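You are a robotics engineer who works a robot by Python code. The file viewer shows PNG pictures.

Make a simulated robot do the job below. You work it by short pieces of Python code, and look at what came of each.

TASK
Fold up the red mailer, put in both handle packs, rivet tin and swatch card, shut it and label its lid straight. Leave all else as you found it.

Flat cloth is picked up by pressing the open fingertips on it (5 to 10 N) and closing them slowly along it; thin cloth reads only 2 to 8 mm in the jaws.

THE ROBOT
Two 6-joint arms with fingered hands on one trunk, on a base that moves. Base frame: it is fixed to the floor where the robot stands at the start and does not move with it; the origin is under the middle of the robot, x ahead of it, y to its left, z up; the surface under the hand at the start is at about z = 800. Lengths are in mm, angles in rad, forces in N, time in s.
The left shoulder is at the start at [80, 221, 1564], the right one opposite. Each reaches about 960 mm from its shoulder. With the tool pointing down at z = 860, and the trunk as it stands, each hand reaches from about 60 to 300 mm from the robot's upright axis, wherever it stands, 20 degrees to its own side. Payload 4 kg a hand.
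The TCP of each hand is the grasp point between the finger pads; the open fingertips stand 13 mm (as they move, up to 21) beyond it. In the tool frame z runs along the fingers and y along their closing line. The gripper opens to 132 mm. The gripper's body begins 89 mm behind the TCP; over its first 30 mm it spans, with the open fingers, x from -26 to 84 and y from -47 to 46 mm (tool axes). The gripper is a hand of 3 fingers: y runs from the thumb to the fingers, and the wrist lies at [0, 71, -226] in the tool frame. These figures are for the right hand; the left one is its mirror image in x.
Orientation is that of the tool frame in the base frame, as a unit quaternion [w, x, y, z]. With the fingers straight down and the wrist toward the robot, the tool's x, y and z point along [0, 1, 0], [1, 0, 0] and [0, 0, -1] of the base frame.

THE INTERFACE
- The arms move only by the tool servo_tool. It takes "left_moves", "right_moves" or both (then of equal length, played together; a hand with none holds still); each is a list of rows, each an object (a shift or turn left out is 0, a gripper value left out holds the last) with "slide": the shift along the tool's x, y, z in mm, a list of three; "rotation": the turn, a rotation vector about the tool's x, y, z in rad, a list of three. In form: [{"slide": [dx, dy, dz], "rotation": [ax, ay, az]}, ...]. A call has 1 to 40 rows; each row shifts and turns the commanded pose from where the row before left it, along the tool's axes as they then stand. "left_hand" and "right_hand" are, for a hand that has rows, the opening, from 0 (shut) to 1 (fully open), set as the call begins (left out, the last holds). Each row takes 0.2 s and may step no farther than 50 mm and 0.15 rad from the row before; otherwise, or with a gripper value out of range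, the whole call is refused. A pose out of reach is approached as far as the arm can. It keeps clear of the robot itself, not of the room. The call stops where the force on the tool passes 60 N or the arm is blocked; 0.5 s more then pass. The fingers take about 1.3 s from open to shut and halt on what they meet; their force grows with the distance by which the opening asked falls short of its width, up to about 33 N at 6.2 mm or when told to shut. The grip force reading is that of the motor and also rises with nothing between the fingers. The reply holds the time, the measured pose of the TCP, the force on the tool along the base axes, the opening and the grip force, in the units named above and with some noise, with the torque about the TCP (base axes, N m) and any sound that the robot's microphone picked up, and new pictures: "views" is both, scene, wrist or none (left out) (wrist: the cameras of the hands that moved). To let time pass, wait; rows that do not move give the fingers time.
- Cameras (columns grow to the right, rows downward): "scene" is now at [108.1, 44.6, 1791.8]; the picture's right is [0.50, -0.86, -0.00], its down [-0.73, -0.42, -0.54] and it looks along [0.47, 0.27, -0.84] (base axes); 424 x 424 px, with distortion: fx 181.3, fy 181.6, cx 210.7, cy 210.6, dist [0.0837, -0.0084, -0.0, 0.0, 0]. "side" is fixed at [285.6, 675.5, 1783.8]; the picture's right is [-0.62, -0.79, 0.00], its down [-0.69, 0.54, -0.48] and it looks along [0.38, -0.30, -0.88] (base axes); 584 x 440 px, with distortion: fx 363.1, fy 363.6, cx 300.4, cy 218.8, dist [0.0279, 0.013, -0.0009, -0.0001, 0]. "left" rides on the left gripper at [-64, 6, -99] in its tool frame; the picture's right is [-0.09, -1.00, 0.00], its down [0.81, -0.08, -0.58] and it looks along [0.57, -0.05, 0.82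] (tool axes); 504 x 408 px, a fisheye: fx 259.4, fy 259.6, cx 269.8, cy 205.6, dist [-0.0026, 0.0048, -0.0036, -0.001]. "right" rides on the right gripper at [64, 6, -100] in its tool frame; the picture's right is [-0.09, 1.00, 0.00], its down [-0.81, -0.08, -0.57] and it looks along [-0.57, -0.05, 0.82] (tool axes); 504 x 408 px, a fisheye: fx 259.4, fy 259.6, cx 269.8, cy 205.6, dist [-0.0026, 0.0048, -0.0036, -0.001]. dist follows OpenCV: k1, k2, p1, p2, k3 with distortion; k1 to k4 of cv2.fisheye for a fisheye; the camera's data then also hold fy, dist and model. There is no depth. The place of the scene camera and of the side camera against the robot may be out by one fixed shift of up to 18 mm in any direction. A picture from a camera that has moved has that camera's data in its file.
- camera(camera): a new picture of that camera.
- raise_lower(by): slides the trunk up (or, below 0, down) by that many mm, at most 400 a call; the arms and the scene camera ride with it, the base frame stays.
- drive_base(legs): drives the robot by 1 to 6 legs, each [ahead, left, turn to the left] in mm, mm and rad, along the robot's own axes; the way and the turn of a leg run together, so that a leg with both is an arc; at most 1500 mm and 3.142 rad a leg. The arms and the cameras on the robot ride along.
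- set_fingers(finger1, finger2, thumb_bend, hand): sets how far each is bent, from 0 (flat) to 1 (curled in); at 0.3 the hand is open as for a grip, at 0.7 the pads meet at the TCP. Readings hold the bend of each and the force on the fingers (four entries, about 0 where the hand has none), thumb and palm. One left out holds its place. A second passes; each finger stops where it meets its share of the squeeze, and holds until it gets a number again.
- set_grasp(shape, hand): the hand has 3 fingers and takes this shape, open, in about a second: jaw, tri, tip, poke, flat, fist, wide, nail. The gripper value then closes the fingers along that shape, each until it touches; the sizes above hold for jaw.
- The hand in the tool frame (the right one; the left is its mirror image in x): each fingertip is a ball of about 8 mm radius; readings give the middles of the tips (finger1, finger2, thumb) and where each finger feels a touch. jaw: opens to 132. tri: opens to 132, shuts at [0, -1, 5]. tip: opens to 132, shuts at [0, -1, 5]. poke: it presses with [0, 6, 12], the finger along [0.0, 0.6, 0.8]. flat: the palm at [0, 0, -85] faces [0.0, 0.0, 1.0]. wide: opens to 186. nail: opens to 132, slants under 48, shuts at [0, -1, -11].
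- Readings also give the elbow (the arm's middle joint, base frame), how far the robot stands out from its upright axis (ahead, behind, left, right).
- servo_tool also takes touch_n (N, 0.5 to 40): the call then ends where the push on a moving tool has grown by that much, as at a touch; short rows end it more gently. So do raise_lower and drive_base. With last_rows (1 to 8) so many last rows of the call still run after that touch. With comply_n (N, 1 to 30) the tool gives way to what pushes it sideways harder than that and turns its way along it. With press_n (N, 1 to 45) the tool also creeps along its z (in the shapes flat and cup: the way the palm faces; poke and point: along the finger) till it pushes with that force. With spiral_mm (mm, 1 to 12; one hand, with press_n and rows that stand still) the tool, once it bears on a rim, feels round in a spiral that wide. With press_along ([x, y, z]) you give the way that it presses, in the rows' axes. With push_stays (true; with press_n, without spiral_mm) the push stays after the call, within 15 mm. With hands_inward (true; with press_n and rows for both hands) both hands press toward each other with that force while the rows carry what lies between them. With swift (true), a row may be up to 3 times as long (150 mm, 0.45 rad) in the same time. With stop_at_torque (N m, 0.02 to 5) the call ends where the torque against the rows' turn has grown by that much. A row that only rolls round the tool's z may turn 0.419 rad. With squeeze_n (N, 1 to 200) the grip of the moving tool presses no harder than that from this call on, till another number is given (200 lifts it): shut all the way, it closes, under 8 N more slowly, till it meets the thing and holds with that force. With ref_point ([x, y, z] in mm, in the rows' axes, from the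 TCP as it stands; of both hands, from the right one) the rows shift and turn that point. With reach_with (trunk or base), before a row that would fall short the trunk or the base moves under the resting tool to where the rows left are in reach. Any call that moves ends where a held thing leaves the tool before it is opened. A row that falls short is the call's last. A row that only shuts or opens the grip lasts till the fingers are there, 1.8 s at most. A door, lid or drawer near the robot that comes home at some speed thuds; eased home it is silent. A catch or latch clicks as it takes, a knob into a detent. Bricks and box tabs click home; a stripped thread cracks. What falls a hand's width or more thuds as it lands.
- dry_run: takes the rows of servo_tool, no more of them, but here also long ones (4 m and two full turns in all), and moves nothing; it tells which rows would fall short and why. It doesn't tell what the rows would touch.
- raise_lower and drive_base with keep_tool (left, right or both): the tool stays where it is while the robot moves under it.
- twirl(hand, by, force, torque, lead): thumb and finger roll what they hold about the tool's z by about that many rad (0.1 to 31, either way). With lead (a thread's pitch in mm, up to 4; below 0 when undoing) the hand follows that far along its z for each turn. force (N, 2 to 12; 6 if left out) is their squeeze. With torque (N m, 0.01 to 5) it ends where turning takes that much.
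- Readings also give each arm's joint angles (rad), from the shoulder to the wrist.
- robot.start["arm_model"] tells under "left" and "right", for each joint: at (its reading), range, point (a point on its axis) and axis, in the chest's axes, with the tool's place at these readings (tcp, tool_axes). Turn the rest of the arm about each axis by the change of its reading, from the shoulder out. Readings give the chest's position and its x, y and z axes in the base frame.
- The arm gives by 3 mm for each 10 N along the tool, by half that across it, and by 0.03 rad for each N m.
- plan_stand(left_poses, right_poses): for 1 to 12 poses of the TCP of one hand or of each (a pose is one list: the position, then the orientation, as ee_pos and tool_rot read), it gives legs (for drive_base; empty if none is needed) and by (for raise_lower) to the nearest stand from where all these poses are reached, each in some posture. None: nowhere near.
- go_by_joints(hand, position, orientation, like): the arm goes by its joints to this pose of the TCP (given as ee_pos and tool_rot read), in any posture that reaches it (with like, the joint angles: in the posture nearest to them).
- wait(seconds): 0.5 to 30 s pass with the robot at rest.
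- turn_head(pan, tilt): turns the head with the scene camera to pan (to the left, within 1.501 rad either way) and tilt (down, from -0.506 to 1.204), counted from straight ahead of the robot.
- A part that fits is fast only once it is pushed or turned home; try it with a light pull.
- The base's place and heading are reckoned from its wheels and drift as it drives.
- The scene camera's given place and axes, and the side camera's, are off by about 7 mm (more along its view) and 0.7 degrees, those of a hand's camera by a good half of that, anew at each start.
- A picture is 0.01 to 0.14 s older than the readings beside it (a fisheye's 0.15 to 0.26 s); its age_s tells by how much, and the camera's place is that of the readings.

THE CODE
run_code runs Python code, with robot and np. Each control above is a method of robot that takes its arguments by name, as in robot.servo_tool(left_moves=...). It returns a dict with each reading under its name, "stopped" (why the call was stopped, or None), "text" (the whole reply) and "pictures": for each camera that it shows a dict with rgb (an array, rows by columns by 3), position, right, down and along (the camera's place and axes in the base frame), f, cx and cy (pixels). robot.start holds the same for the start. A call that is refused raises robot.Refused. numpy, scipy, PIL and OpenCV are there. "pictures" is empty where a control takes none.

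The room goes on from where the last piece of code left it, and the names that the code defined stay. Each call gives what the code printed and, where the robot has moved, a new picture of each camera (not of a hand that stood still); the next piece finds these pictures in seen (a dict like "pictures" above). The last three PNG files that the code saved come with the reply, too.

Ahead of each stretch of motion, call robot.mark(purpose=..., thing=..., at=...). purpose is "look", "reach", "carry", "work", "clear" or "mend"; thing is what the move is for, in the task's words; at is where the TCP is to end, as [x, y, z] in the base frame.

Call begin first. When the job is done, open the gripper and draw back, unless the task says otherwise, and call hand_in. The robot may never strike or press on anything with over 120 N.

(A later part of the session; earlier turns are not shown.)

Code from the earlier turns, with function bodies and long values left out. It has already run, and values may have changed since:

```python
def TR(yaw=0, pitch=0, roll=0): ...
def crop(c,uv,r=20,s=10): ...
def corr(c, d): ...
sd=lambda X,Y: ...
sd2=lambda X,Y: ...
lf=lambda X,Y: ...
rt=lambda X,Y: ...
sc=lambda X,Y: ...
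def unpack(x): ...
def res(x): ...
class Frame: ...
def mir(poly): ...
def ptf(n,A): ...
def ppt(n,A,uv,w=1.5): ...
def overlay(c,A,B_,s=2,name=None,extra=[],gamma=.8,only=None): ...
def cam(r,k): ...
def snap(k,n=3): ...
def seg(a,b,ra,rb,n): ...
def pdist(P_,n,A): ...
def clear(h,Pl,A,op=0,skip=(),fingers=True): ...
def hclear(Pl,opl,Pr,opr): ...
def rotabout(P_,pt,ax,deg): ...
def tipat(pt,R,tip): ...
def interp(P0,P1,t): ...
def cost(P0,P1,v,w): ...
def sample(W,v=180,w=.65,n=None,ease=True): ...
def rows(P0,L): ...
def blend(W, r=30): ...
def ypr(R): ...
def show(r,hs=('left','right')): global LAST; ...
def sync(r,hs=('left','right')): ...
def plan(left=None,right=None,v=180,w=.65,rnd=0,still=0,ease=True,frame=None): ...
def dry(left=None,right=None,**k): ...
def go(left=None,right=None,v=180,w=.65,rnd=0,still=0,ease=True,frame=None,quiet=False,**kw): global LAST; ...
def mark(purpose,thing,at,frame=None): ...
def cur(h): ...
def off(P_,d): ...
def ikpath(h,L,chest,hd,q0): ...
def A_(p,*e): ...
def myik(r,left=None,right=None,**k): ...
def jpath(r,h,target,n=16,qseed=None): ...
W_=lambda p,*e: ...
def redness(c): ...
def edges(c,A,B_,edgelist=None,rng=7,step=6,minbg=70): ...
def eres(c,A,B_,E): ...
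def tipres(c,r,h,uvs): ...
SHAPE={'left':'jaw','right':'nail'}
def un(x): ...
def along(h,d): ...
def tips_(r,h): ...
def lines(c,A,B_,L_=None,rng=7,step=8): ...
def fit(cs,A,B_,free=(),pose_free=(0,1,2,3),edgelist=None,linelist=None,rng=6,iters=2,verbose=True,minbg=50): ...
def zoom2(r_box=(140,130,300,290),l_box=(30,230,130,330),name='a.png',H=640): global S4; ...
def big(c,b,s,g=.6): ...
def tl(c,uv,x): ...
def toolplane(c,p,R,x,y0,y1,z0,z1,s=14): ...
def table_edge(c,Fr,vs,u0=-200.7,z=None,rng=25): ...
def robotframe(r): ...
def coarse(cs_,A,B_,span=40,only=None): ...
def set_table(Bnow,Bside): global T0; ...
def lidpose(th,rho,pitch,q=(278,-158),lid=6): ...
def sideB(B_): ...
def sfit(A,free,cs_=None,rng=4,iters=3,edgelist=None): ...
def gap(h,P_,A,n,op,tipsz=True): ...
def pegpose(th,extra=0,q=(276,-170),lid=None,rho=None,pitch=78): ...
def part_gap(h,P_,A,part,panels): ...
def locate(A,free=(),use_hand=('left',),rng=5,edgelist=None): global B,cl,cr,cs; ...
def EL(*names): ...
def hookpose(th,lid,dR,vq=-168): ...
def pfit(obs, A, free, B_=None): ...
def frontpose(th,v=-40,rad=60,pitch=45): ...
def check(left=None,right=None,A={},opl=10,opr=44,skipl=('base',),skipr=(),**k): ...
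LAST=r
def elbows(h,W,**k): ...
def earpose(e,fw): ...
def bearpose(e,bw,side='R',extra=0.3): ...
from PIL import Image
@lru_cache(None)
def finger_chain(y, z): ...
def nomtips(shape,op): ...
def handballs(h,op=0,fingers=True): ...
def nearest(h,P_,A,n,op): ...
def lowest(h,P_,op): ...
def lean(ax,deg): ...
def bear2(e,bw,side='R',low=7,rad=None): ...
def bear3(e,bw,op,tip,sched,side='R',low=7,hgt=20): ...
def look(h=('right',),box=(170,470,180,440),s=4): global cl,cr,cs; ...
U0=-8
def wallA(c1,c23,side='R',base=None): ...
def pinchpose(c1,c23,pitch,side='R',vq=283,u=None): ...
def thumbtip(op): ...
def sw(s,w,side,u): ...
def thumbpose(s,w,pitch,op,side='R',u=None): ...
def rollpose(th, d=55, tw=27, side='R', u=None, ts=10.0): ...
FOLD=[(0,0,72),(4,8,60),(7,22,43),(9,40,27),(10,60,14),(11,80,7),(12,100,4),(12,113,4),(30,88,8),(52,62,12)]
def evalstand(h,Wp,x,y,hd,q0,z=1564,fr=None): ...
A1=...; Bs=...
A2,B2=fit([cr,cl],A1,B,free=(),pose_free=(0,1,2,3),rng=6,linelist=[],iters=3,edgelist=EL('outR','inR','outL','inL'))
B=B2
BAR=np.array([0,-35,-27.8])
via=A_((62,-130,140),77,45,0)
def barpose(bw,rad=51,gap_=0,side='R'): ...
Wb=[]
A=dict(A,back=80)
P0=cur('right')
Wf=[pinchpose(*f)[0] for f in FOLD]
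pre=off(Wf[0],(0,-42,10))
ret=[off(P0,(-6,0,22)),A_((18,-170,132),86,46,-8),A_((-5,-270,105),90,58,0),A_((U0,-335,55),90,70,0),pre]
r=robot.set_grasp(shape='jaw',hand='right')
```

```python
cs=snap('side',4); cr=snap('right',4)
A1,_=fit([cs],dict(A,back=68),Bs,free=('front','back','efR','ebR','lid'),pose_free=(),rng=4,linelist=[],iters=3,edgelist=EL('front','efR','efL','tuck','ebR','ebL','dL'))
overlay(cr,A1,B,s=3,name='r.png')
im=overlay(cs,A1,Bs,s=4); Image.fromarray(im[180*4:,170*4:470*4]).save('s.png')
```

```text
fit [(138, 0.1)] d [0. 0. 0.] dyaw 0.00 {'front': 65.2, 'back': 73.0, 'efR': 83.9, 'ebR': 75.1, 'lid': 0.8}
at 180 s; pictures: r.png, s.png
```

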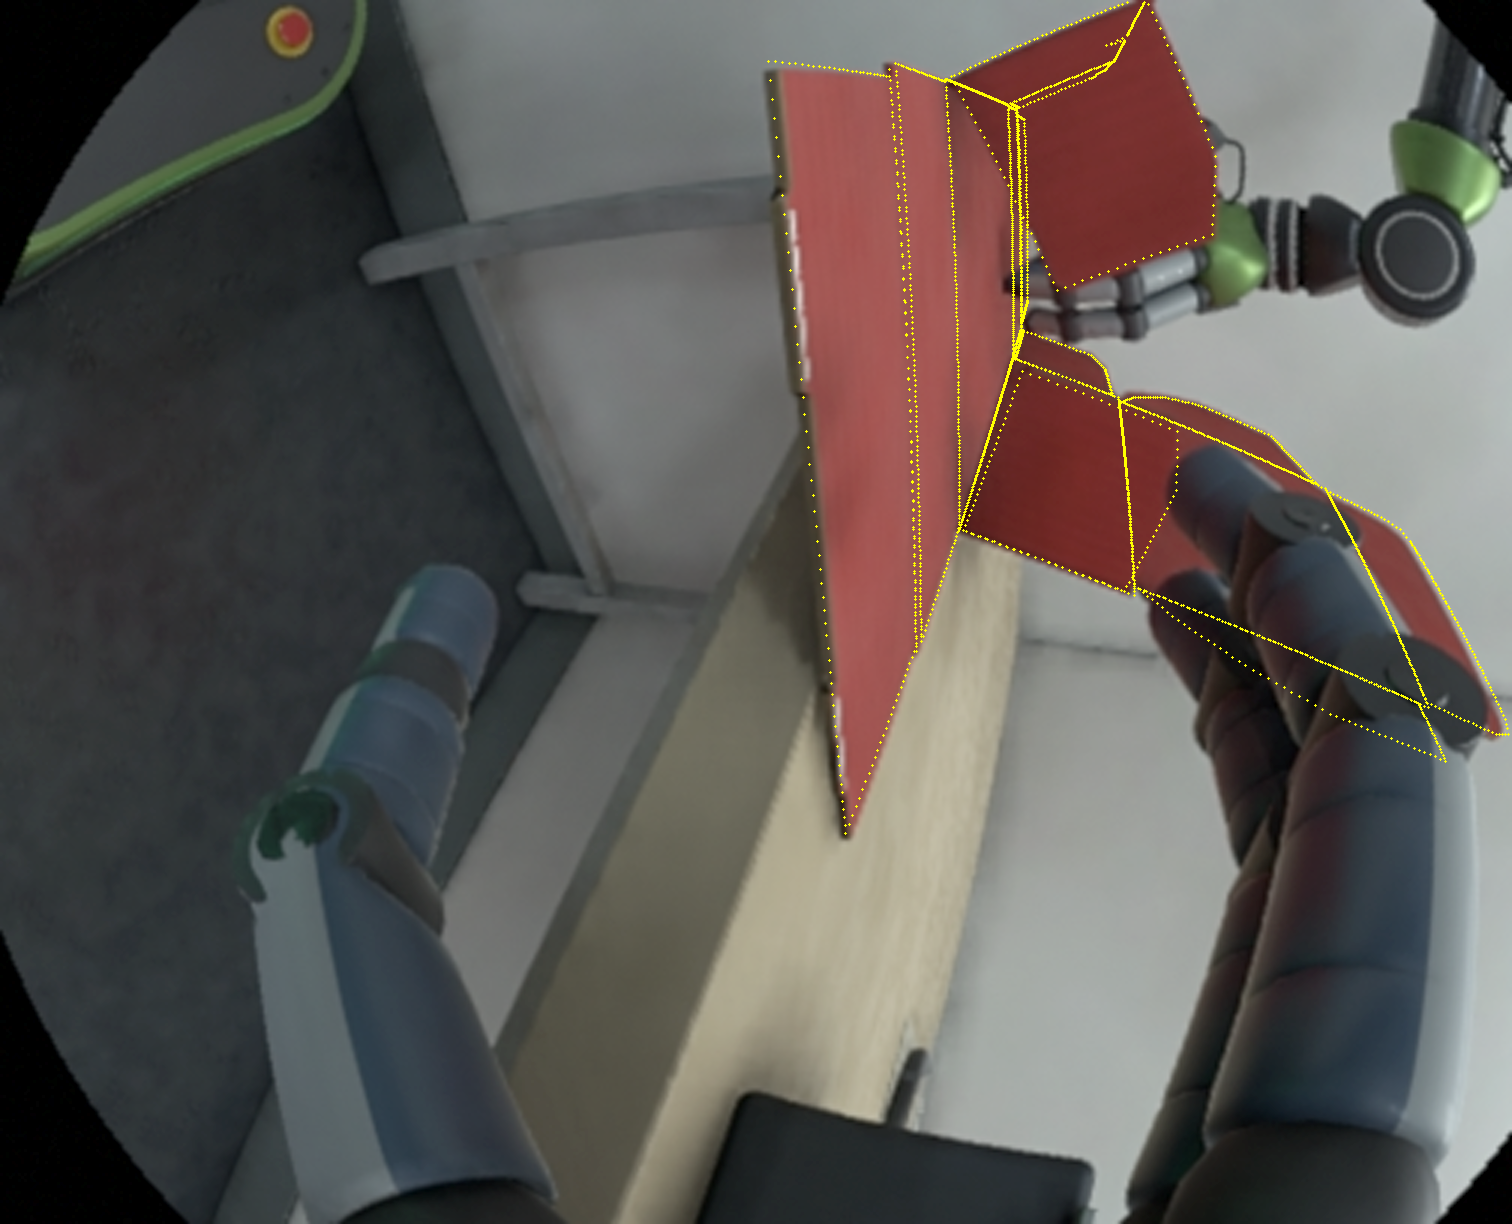

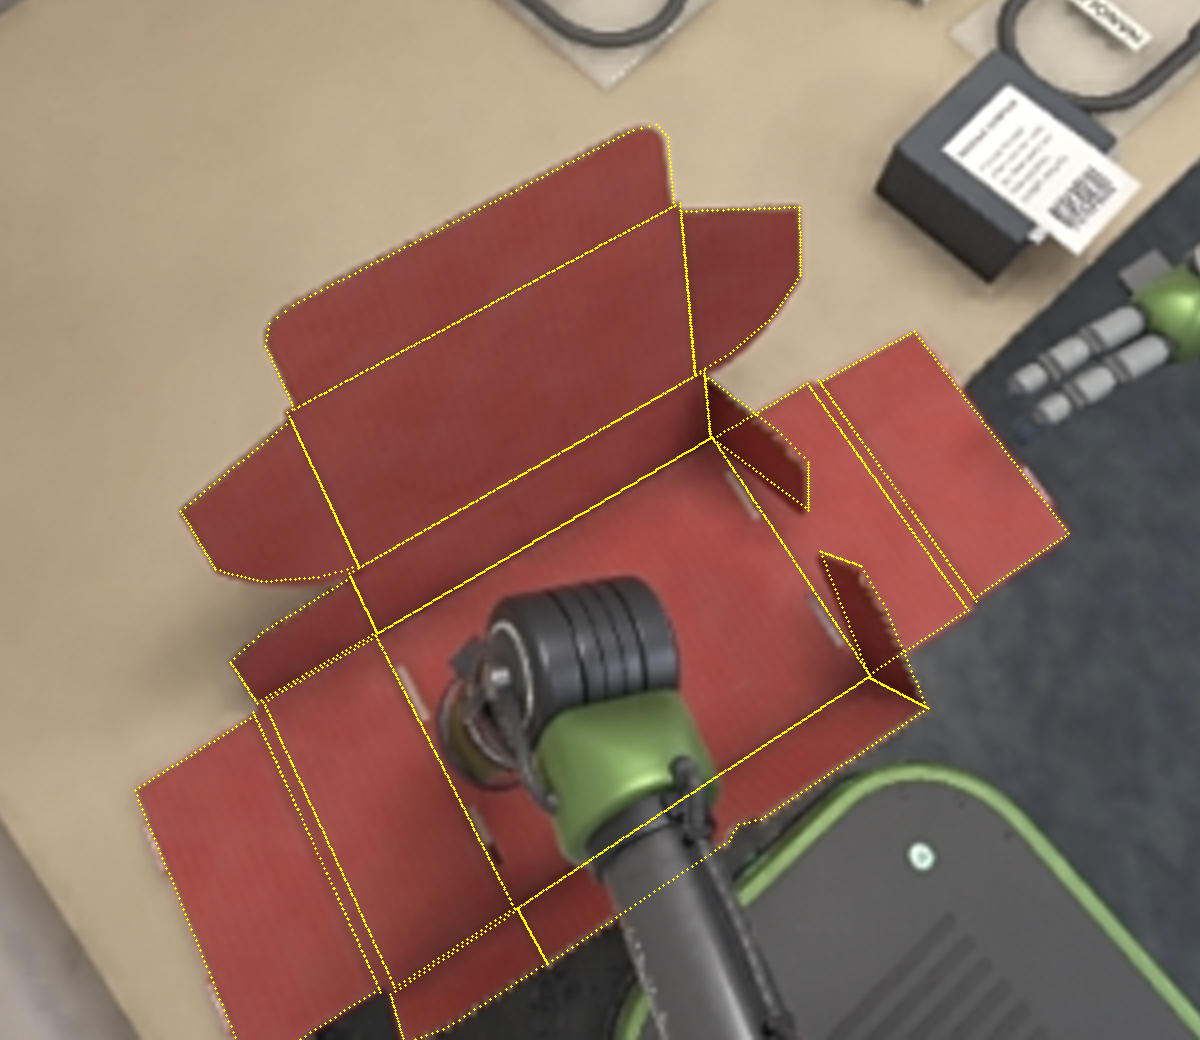

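```python
A=dict(A,front=65,back=73,efR=84,ebR=76,lid=1)
def pinchpose(c1,c23,pitch,side='R',vq=283,u=None):
    g=-1 if side=='R' else 1; A2=wallA(c1,c23,side)
    return tipat(ppt('in'+side,A2,(U0 if u is None else u,g*vq),1.5),TR(-90*g,pitch),(0,-.5,4.5)),A2
sync(LAST,['right'])
FOLD=[(0,0,72),(4,8,60),(7,22,43),(9,40,27),(10,60,14),(11,80,8),(12,100,5),(12,113,5),(30,88,11),(52,62,18)]
Wf=[pinchpose(*f)[0] for f in FOLD]
mark('reach','red mailer: right side flap',Wf[0][0])
r=go(right=[off(Wf[0],(0,0,1))],v=70,right_hand=0.2,still=1,quiet=True)
r=go(right=[off(Wf[0],(0,0,1))],right_hand=0.0,squeeze_n=13,still=2)
print(r['right_touch'],tips_(r,'right')); look()
```

```text
t 183.8 stopped: None {}
left uvw [21.3 43.7 20.6] ypr [-78.8  22.5  10.7] cmd-meas [1.2 0.3 0.5] F [-6.5 -2.5 25.1] op 9.9 gf 0.0 ff [0.1, 0.0, 0.0, 0.0, 24.8, 0.0]
right uvw [  -7.2 -287.4    4.6] ypr [90.3 72.4 -0.3] cmd-meas [-0.8  0.3 -0.3] F [0.1 1.5 0.8] op 0.2 gf 13.0 ff [6.4, 6.1, 0.0, 0.0, 12.1, 0.0]
[[11.5, 3.7, 5.7], [-12.0, 3.6, 6.2], [0.5, -0.8, 1.4]] [[ -19.2 -280.7   10.6]
 [   4.8 -280.6   11.1]
 [  -7.4 -285.6   -3.2]]
at 184 s; pictures: scene, right, side, s.png, h.png
```

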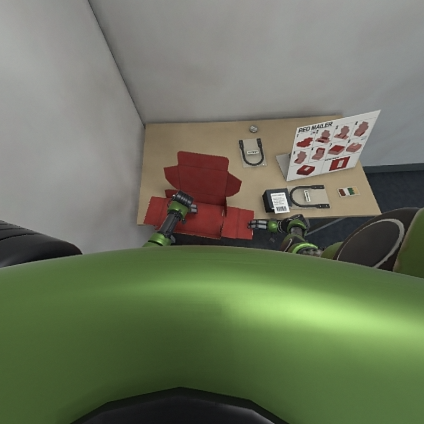

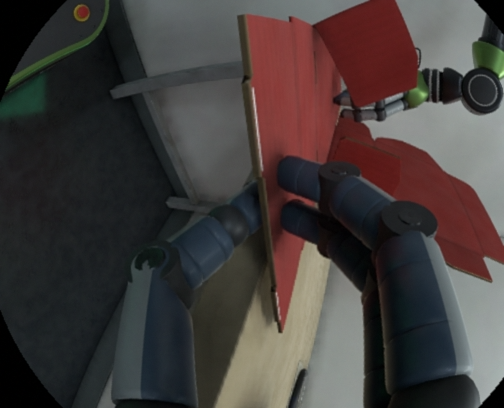

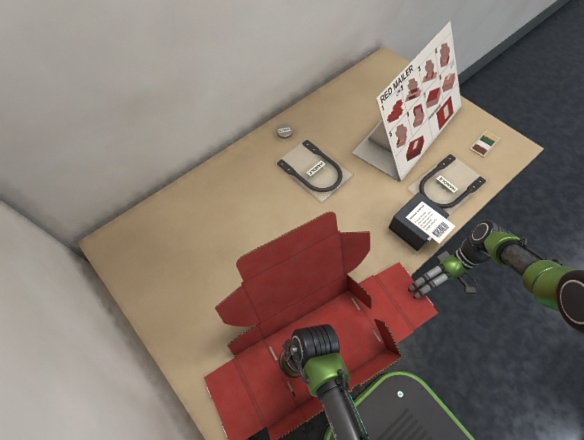

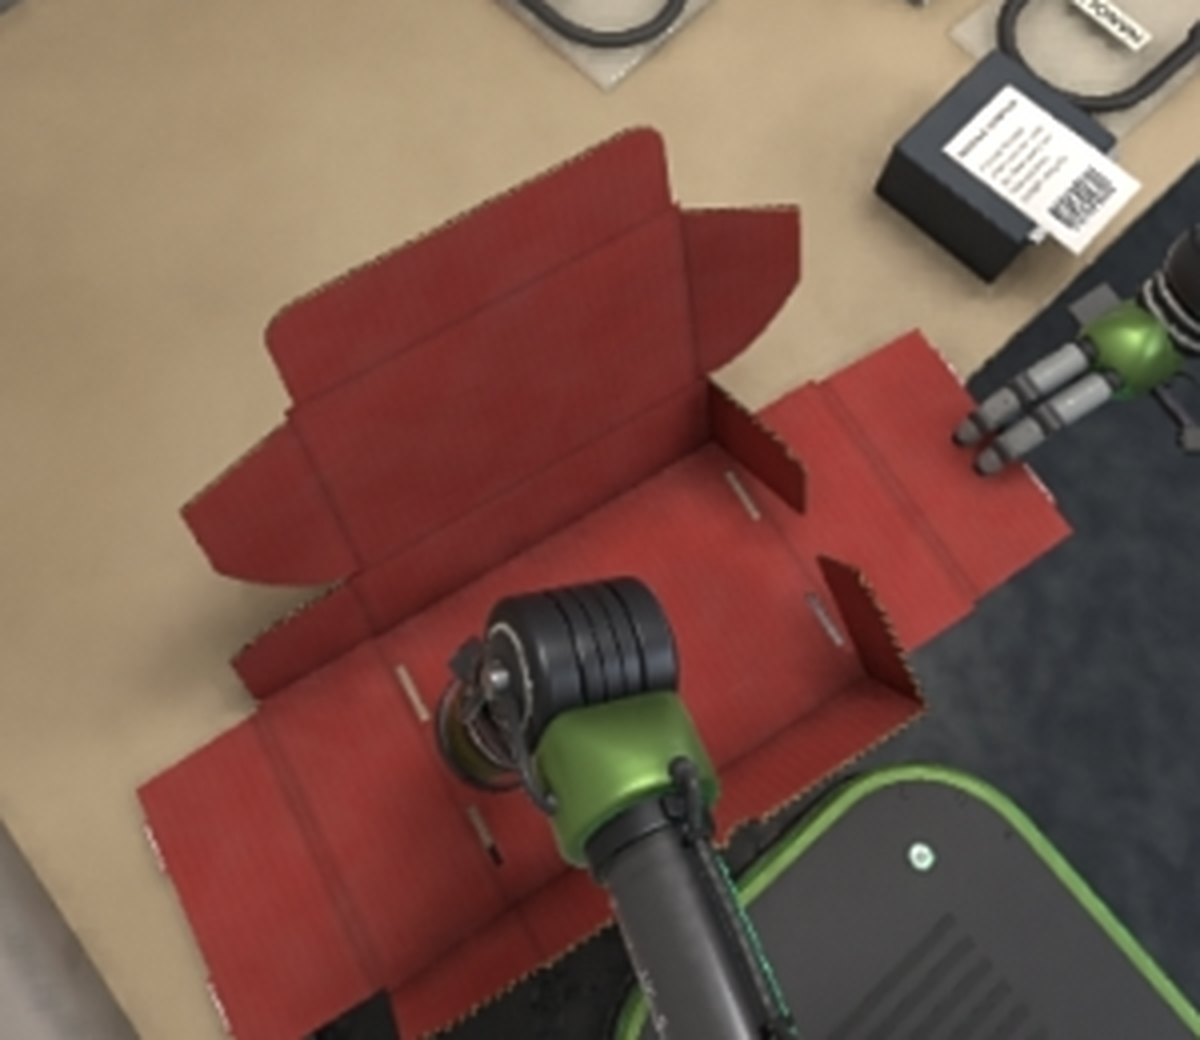

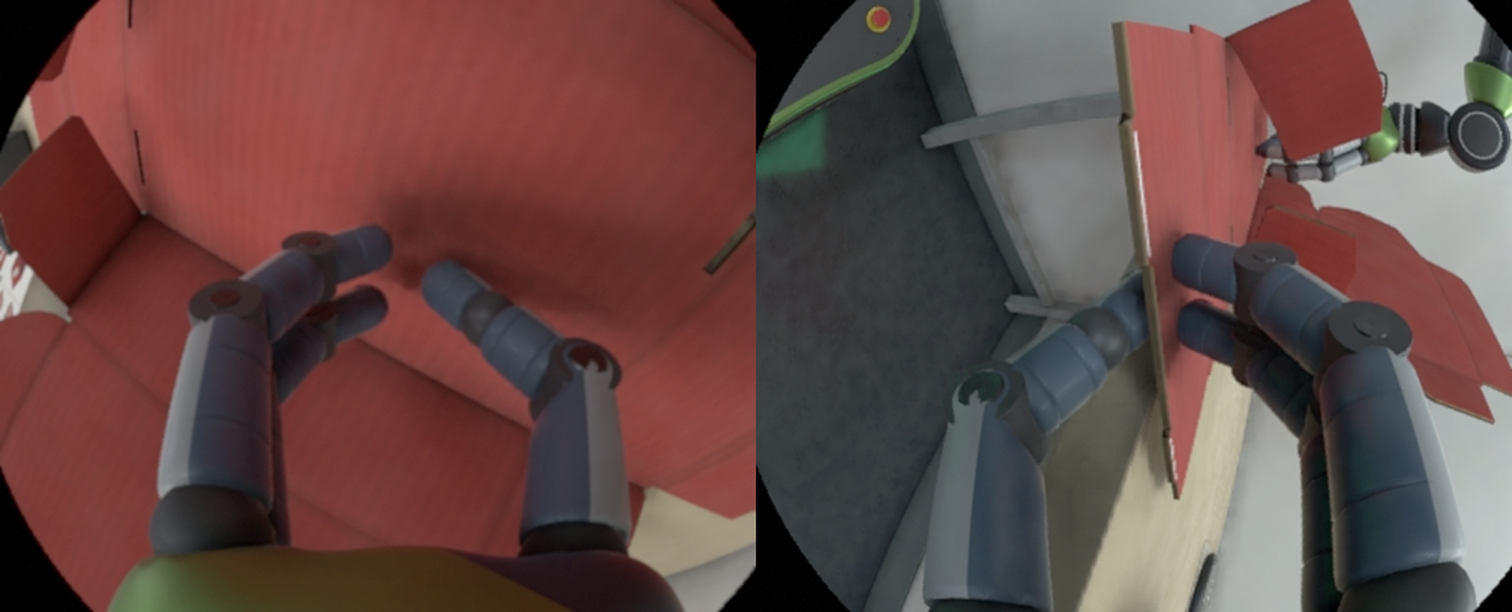

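```python
mark('work','red mailer: crease the right inner wall',Wf[7][0])
r=go(right=Wf[1:4],v=60,w=.5,squeeze_n=18,still=2)
print(r['right_touch'],r['right_torque'],tips_(r,'right')); look()
```

```text
t 186.2 stopped: None {}
left uvw [21.4 43.7 20.7] ypr [-78.9  22.6  10.7] cmd-meas [1.1 0.3 0.4] F [-4.8 -1.3 23.8] op 9.9 gf 0.0 ff [0.0, 0.0, 0.0, 0.0, 24.4, 0.0]
right uvw [  -7.8 -260.    71.9] ypr [89.9 27.3  0.1] cmd-meas [-0.2 -0.2 -0.8] F [-0.5 -2.4  0.3] op 0.3 gf 18.2 ff [8.4, 8.6, 0.1, 0.0, 18.2, 0.1]
[[12.5, 1.9, 6.0], [-12.5, 2.9, 5.6], [0.1, -1.7, 2.4]] [0.07, -0.04, 0.01] [[ -19.8 -251.1   71.4]
 [   4.2 -250.6   71.6]
 [  -8.  -264.3   65.1]]
at 186 s; pictures: scene, right, side, s.png, h.png
```

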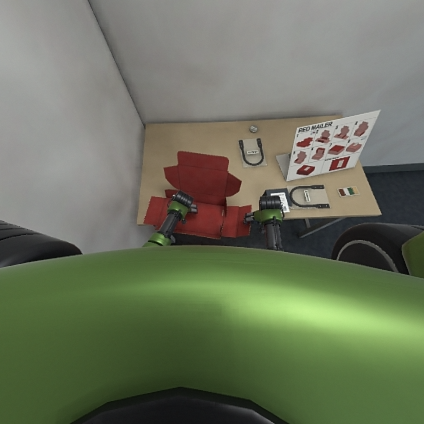

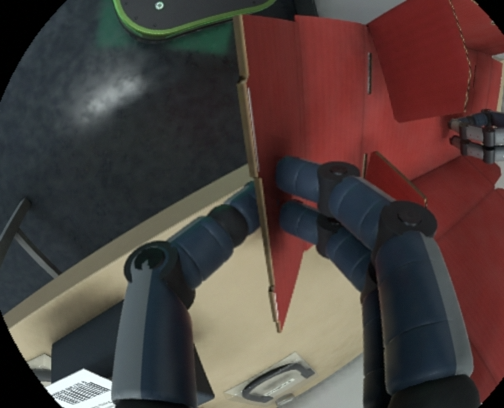

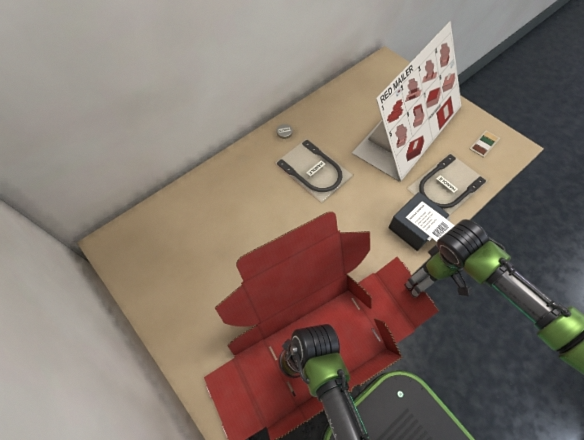

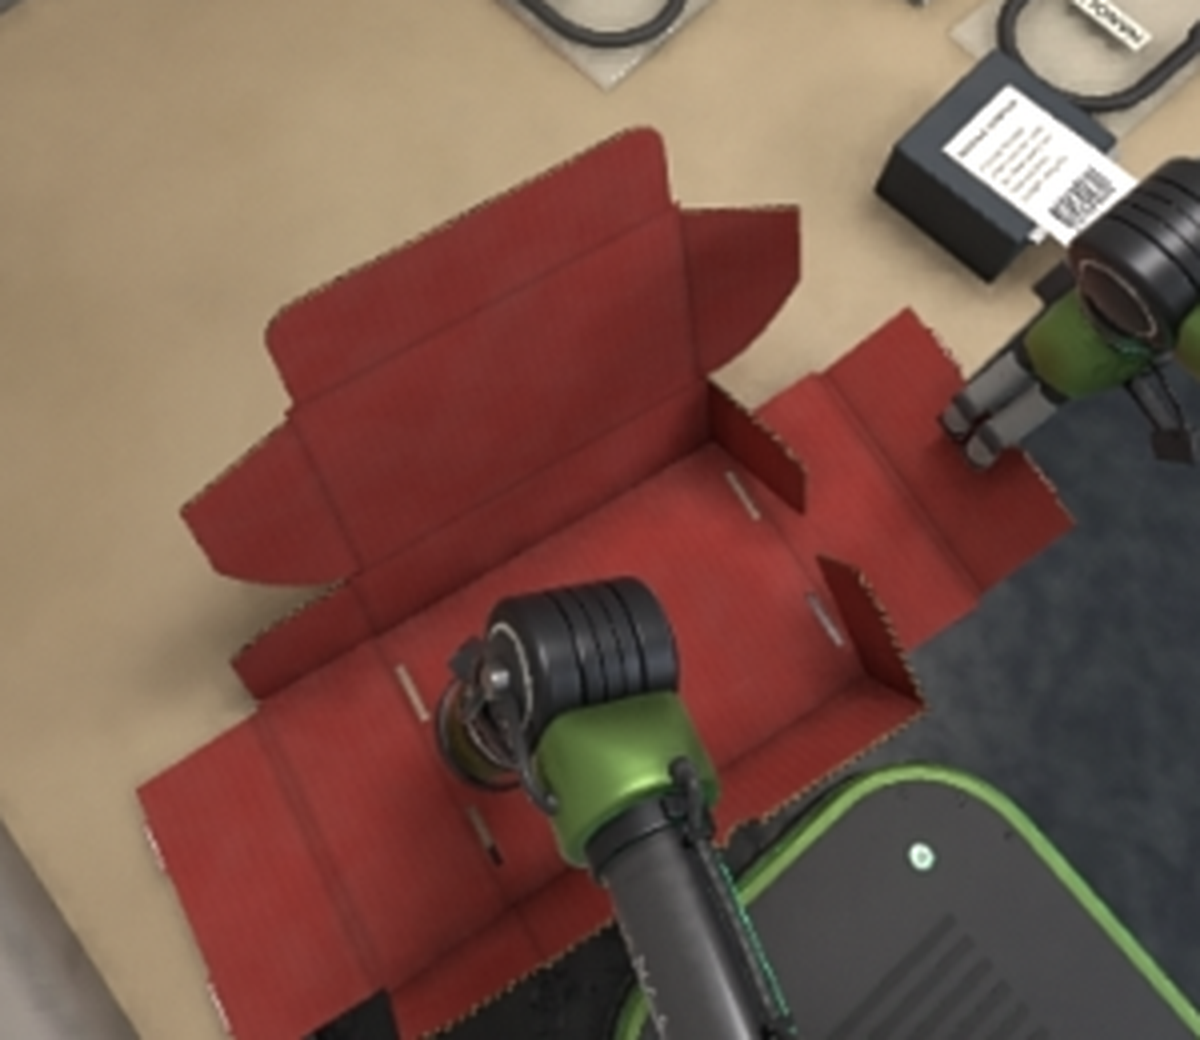

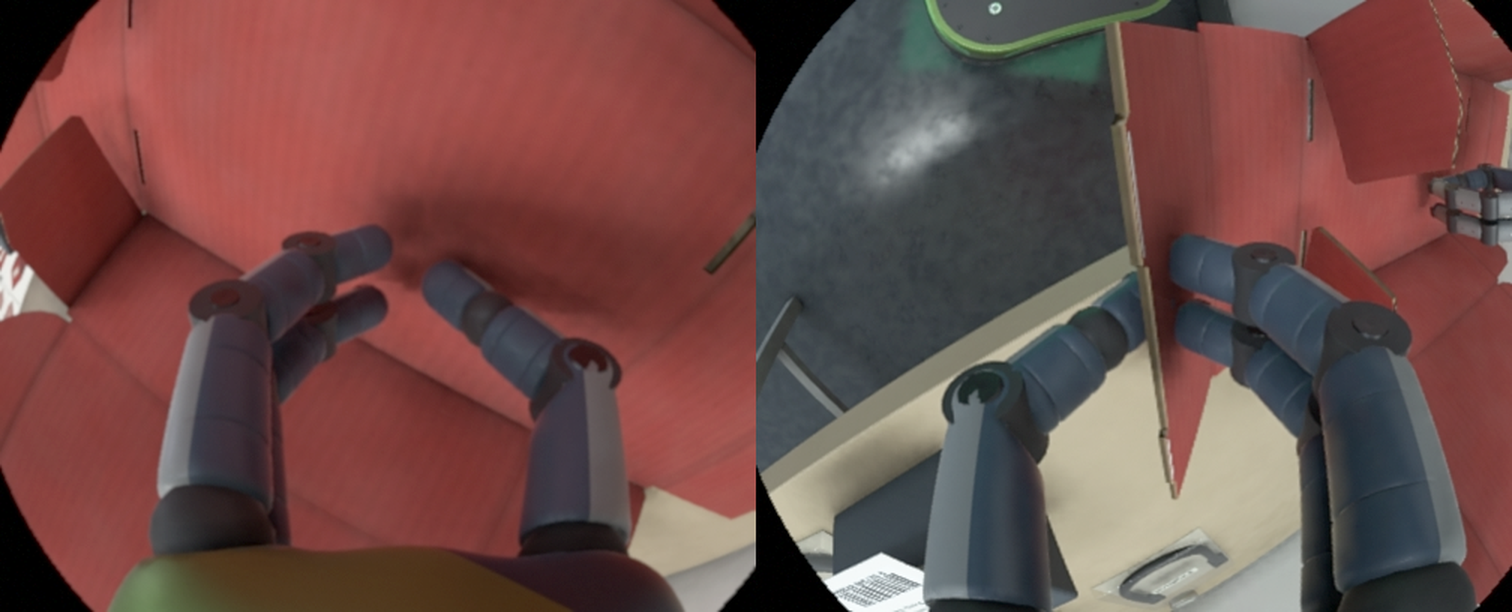

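```python
for f in FOLD[4:]:
    P_,Ae=pinchpose(*f); print(f,P_[0].round(0),clear('right',P_,Ae,0,skip=('inR',)),hclear(cur('left'),10,P_,0)[0])
myik(LAST,right=Wf[4:],v=90); print(dry(right=Wf[4:],v=90).split('\n')[0])
r=go(right=Wf[4:8],v=70,w=.5,squeeze_n=11,still=2)
print(r['right_touch'],r['right_torque'],tips_(r,'right')); look()
```

```text
(10, 60, 14) [  -8. -238.   86.] [(55, 'f2d', 'strR'), (61, 'f2d', 'outR')] 172
(11, 80, 8) [  -8. -213.   92.] [(44, 'f2m', 'ebR'), (48, 'f1m', 'efR')] 125
(12, 100, 5) [  -8. -188.   90.] [(25, 'f2m', 'ebR'), (26, 'f1m', 'efR')] 88
(12, 113, 5) [  -8. -174.   83.] [(14, 'f1m', 'efR'), (17, 'f2d', 'ebR')] 73
(30, 88, 11) [  -8. -171.  111.] [(26, 'f1d', 'efR'), (28, 'f2d', 'ebR')] 105
(52, 62, 18) [  -8. -155.  136.] [(37, 'f1d', 'efR'), (47, 'f2d', 'ebR')] 128
right 0.50/5 0.39/5 0.30/5 0.23/5 0.19/5 0.18/5 0.18/5 0.18/5 0.18/5 0.18/5 [-0.39, -0.13, 0.0, 1.77, -0.34, -1.83, -1.09]
every row is in reach
t 189.0 stopped: None {}
left uvw [22.9 44.5 20.7] ypr [-78.8  22.6  10.7] cmd-meas [-0.4 -0.6  0.4] F [-6.  -1.4 26.4] op 9.2 gf 0.1 ff [0.0, 0.0, 0.0, 0.0, 25.6, 0.1]
right uvw [  -7.6 -175.7   83.2] ypr [89.8  4.5 -0.1] cmd-meas [-0.4  1.8 -0. ] F [ 1.1 -6.1  2.2] op 0.7 gf 10.8 ff [8.2, 8.1, 0.0, 0.0, 22.1, 0.0]
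[[12.2, 4.9, 3.8], [-11.7, 5.0, 2.6], [1.2, -5.6, 10.1]] [-0.32, 0.05, 0.0] [[ -19.5 -166.4   77.6]
 [   4.2 -164.5   77.6]
 [  -8.4 -183.    80. ]]
at 189 s; pictures: scene, right, side, s.png, h.png
```

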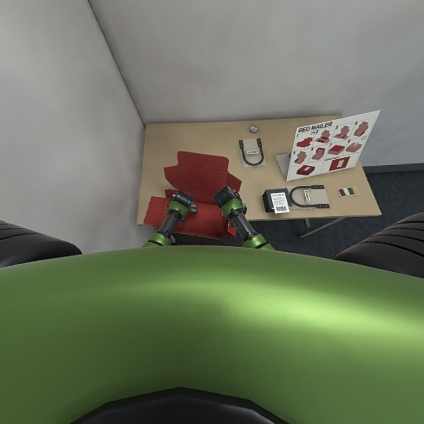

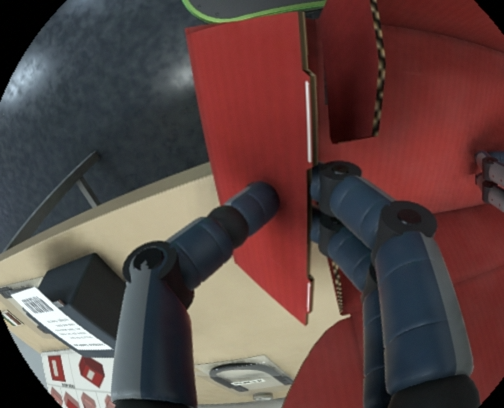

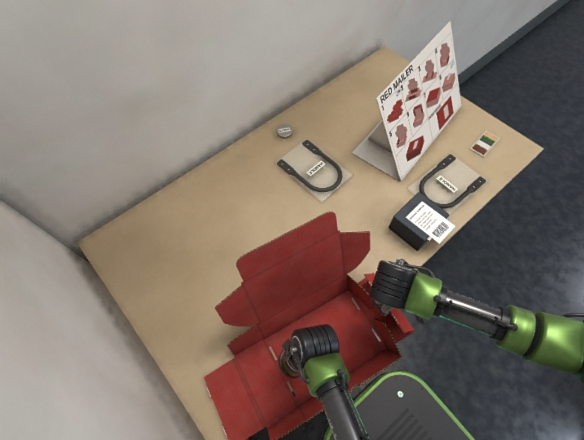

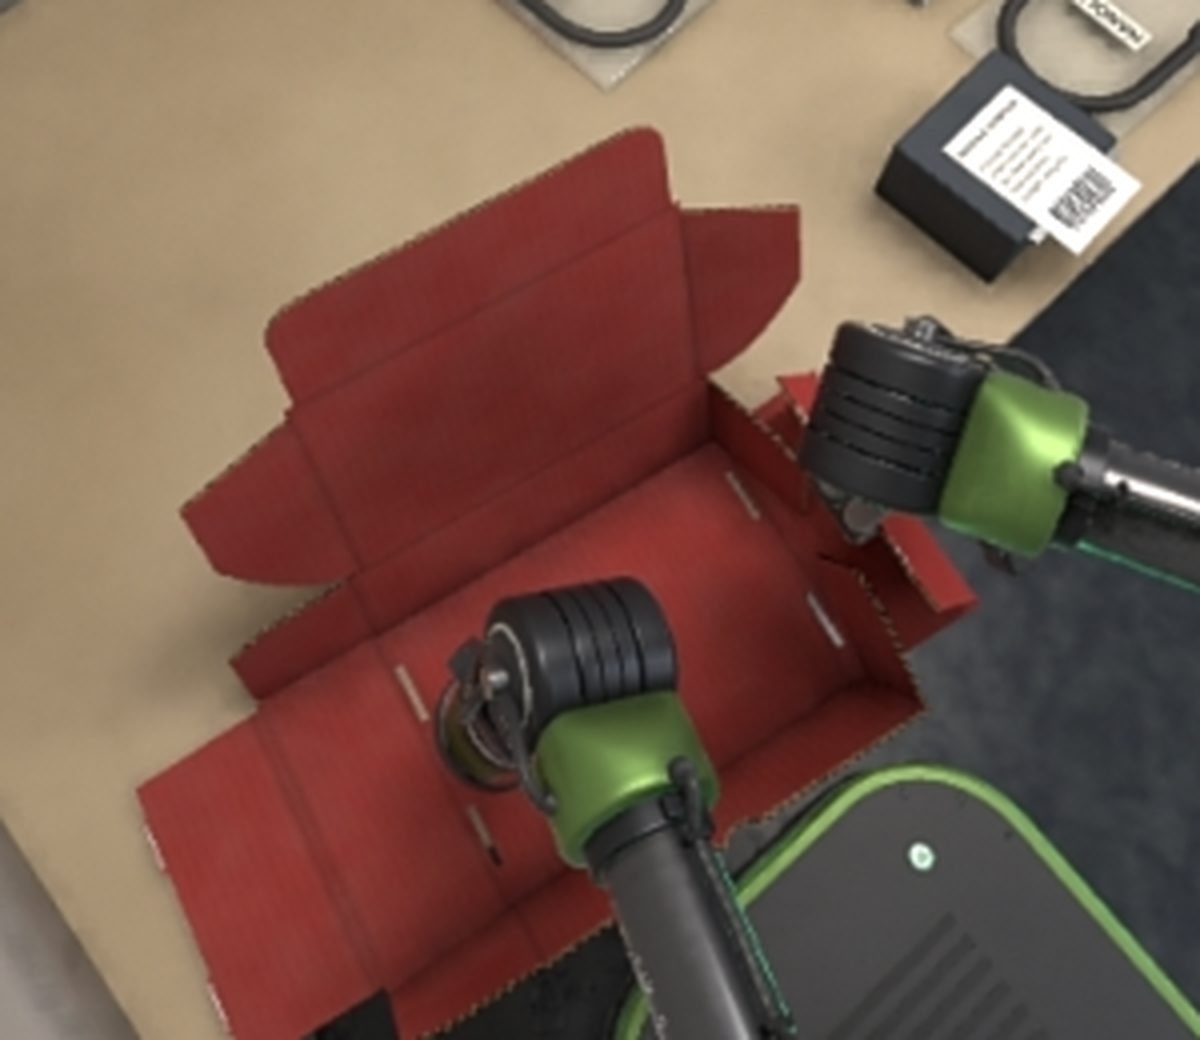

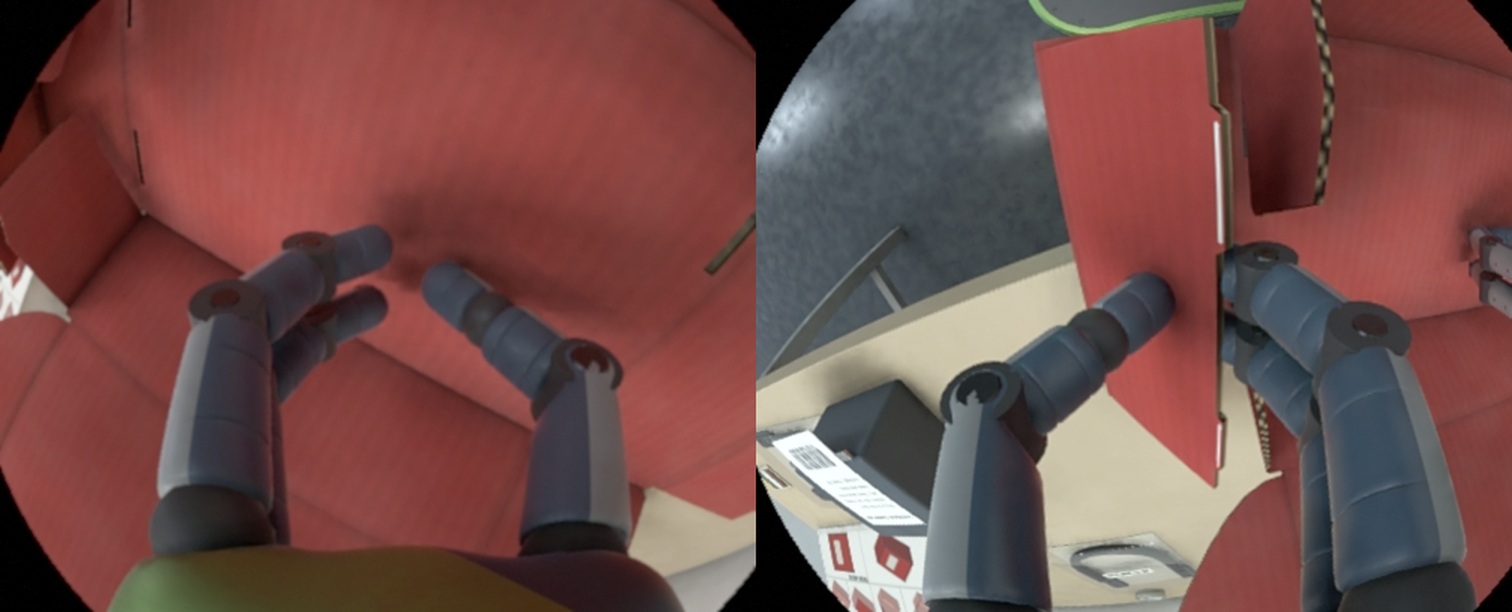

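```python
cr=snap('right',3)
obs=[(cr,B,'outR',(-89,-210),(185,27)),(cr,B,'inR',(-83,-299),(301,12)),(cr,B,'inR',(83,-299),(306,324)),(cr,B,'inR',(85,-218),(235,261)),(cr,B,'inR',(-85,-218),(189,33))]
A2=pfit(obs,wallA(12,113),['outR','strR','inR'])
im=overlay(cr,A2,B,s=3,only=['outR','strR','inR','efR']); Image.fromarray(im[:1050,400:1250]).save('r.png')
def pushc1(h,P_,op,c23,c0,side='R'):
    L=[l for l in handballs(h,op) if l[0].startswith('th') or l[0]=='body']; X=np.array([P_[0]+P_[1]@p for _,p,_ in L]); rr=np.array([q for _,_,q in L])
    for c1 in np.arange(130,c0,-1.):
        A2=wallA(c1,c23,side); d=[(pdist(X,n+side,A2)-rr) for n in ('out','str','in')]; m=[x.min() for x in d]
        if min(m)<0: k=int(np.argmin(m)); return c1,('out','str','in')[k],L[int(d[k].argmin())][0]
    return c0,None,None
TD=[(102,112,22),(102,88,42),(94,48,62),(66,20,76),(36,22,74),(20,25,70),(10,27,66)]
Wd=[thumbpose(s,w,p,132) for s,w,p in TD]
c1=30
for P_ in sample(Wd,v=80,ease=False):
    c,n,pt=pushc1('right',P_,132,58,30); Ae=wallA(c,58)
    L=[l for l in handballs('right',132) if l[0][0]=='f']; X=np.array([P_[0]+P_[1]@p for _,p,_ in L]); rr=np.array([q for _,_,q in L])
    print(P_[0].round(0),ypr(P_[1])[1].round(0),c,n,pt,'fing gap %.0f'%(pdist(X,'inR',Ae)-rr).min(),clear('right',P_,Ae,132,skip=('outR','strR','inR')))
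```

```text
{'back': 73, 'lid': 1, 'dR': 16.0, 'front': 65, 'efR': 84, 'ebR': 76, 'outR': 13.1, 'strR': 85.9, 'inR': 26.9} [ 3.1  1.7 -1.2 -4.6  2.  -1.7  1.9  0.5 -0.8  1. ]
[  -8. -170.  143.] 29.0 30 None None fing gap 87 [(82, 'f1d', 'efR'), (84, 'thd', 'ebR')]
[  -8. -175.  142.] 36.0 30 None None fing gap 81 [(83, 'thd', 'ebR'), (85, 'f1d', 'efR')]
[  -8. -180.  139.] 43.0 30 None None fing gap 73 [(80, 'thd', 'ebR'), (88, 'thd', 'efR')]
[  -8. -185.  130.] 51.0 30 None None fing gap 61 [(76, 'thd', 'ebR'), (84, 'thd', 'efR')]
[  -8. -190.  121.] 58.0 30 None None fing gap 50 [(72, 'thd', 'ebR'), (80, 'thd', 'efR')]
[  -8. -191.  111.] 65.0 30 None None fing gap 38 [(63, 'thd', 'ebR'), (71, 'thd', 'efR')]
[  -8. -185.  100.] 72.0 30 None None fing gap 24 [(49, 'thd', 'ebR'), (58, 'thd', 'efR')]
[  -8. -175.   94.] 76.0 30 None None fing gap 14 [(36, 'thd', 'ebR'), (46, 'thd', 'efR')]
[  -8. -160.   95.] 75.0 37.0 out thm fing gap 8 [(24, 'thd', 'ebR'), (32, 'thd', 'efR')]
[  -8. -144.   96.] 73.0 48.0 out thd fing gap 3 [(15, 'thd', 'ebR'), (20, 'thd', 'efR')]
[  -8. -129.   97.] 70.0 67.0 out thd fing gap 4 [(10, 'thd', 'efR'), (11, 'thd', 'ebR')]
[  -8. -114.   97.] 66.0 89.0 out thd fing gap 26 [(2, 'thd', 'efR'), (11, 'thd', 'ebR')]
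at 189 s; pictures: r.png
```

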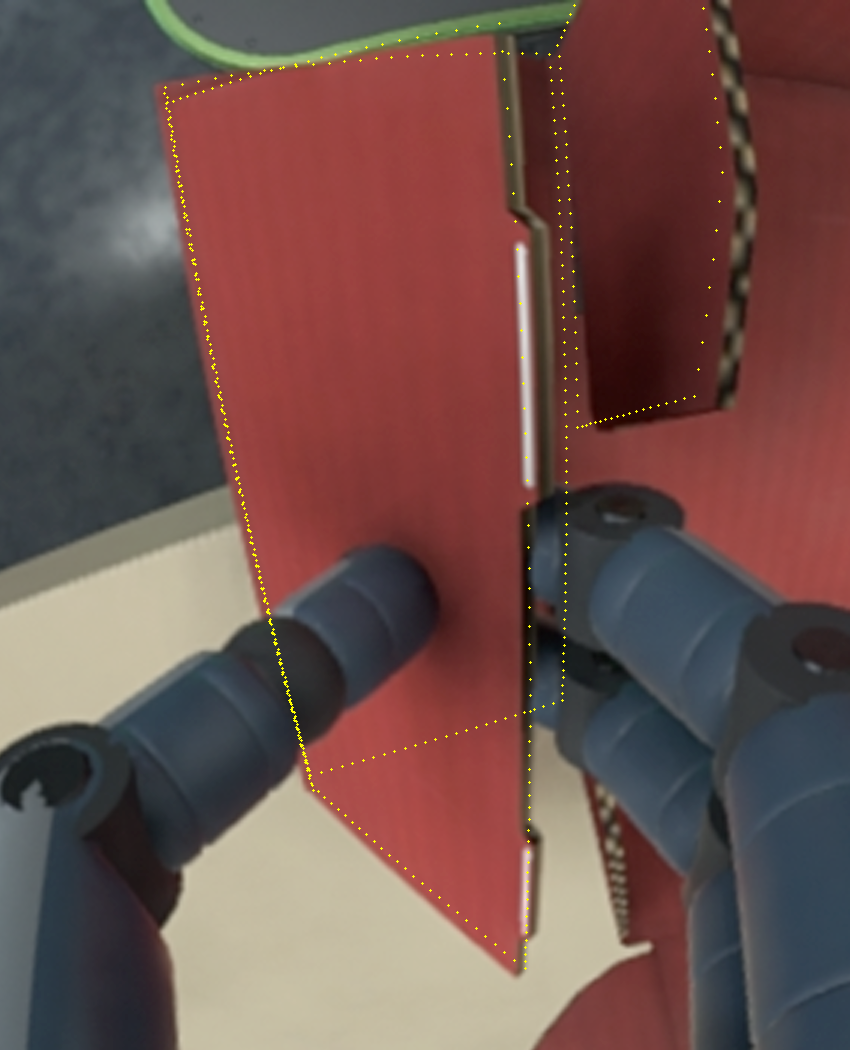

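```python
Wc=[pinchpose(*f)[0] for f in ((24,92,7),(40,68,11),(56,50,15))]
TD=[(102,112,26),(102,88,43),(94,52,60),(72,28,72),(42,30,71),(22,34,68),(10,36,64)]
Wd=[thumbpose(s,w,p,132) for s,w,p in TD]
print([p[0].round(0) for p in Wc+Wd]); myik(LAST,right=Wc+Wd,v=100); print(dry(right=Wc+Wd,v=120).split('\n')[0])
mark('work','red mailer: raise the right side wall',Wd[-1][0])
r=go(right=Wc,v=70,w=.5,still=1)
look()
```

```text
[array([  -8., -177.,  104.]), array([  -8., -174.,  127.]), array([  -8., -159.,  142.]), array([  -8., -167.,  148.]), array([  -8., -180.,  142.]), array([  -8., -190.,  119.]), array([  -8., -183.,  101.]), array([  -8., -152.,  102.]), array([  -8., -128.,  105.]), array([  -8., -111.,  105.])]
right 0.17/5 0.15/5 0.13/5 0.14/5 0.21/5 0.30/5 0.38/5 0.45/5 0.52/5 0.56/5 0.61/5 0.64/5 0.67/5 0.70/5 0.72/5 0.72/5 [-0.01, -0.19, 0.0, 1.52, 0.43, -1.28, -1.53]
every row is in reach
t 190.8 stopped: None {}
left uvw [23.  44.5 20.8] ypr [-78.8  22.6  10.7] cmd-meas [-0.5 -0.6  0.3] F [-5.5 -2.1 25.1] op 9.1 gf 0.1 ff [0.0, 0.0, 0.0, 0.0, 25.6, 0.0]
right uvw [  -8.1 -157.9  143.7] ypr [89.7 15.   0.1] cmd-meas [ 0.1 -1.  -1.5] F [-1.9 -1.3 -2.8] op 0.0 gf 10.7 ff [5.7, 5.5, 0.1, 0.0, 11.6, 0.0]
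at 191 s; pictures: scene, right, side, s.png, h.png
```

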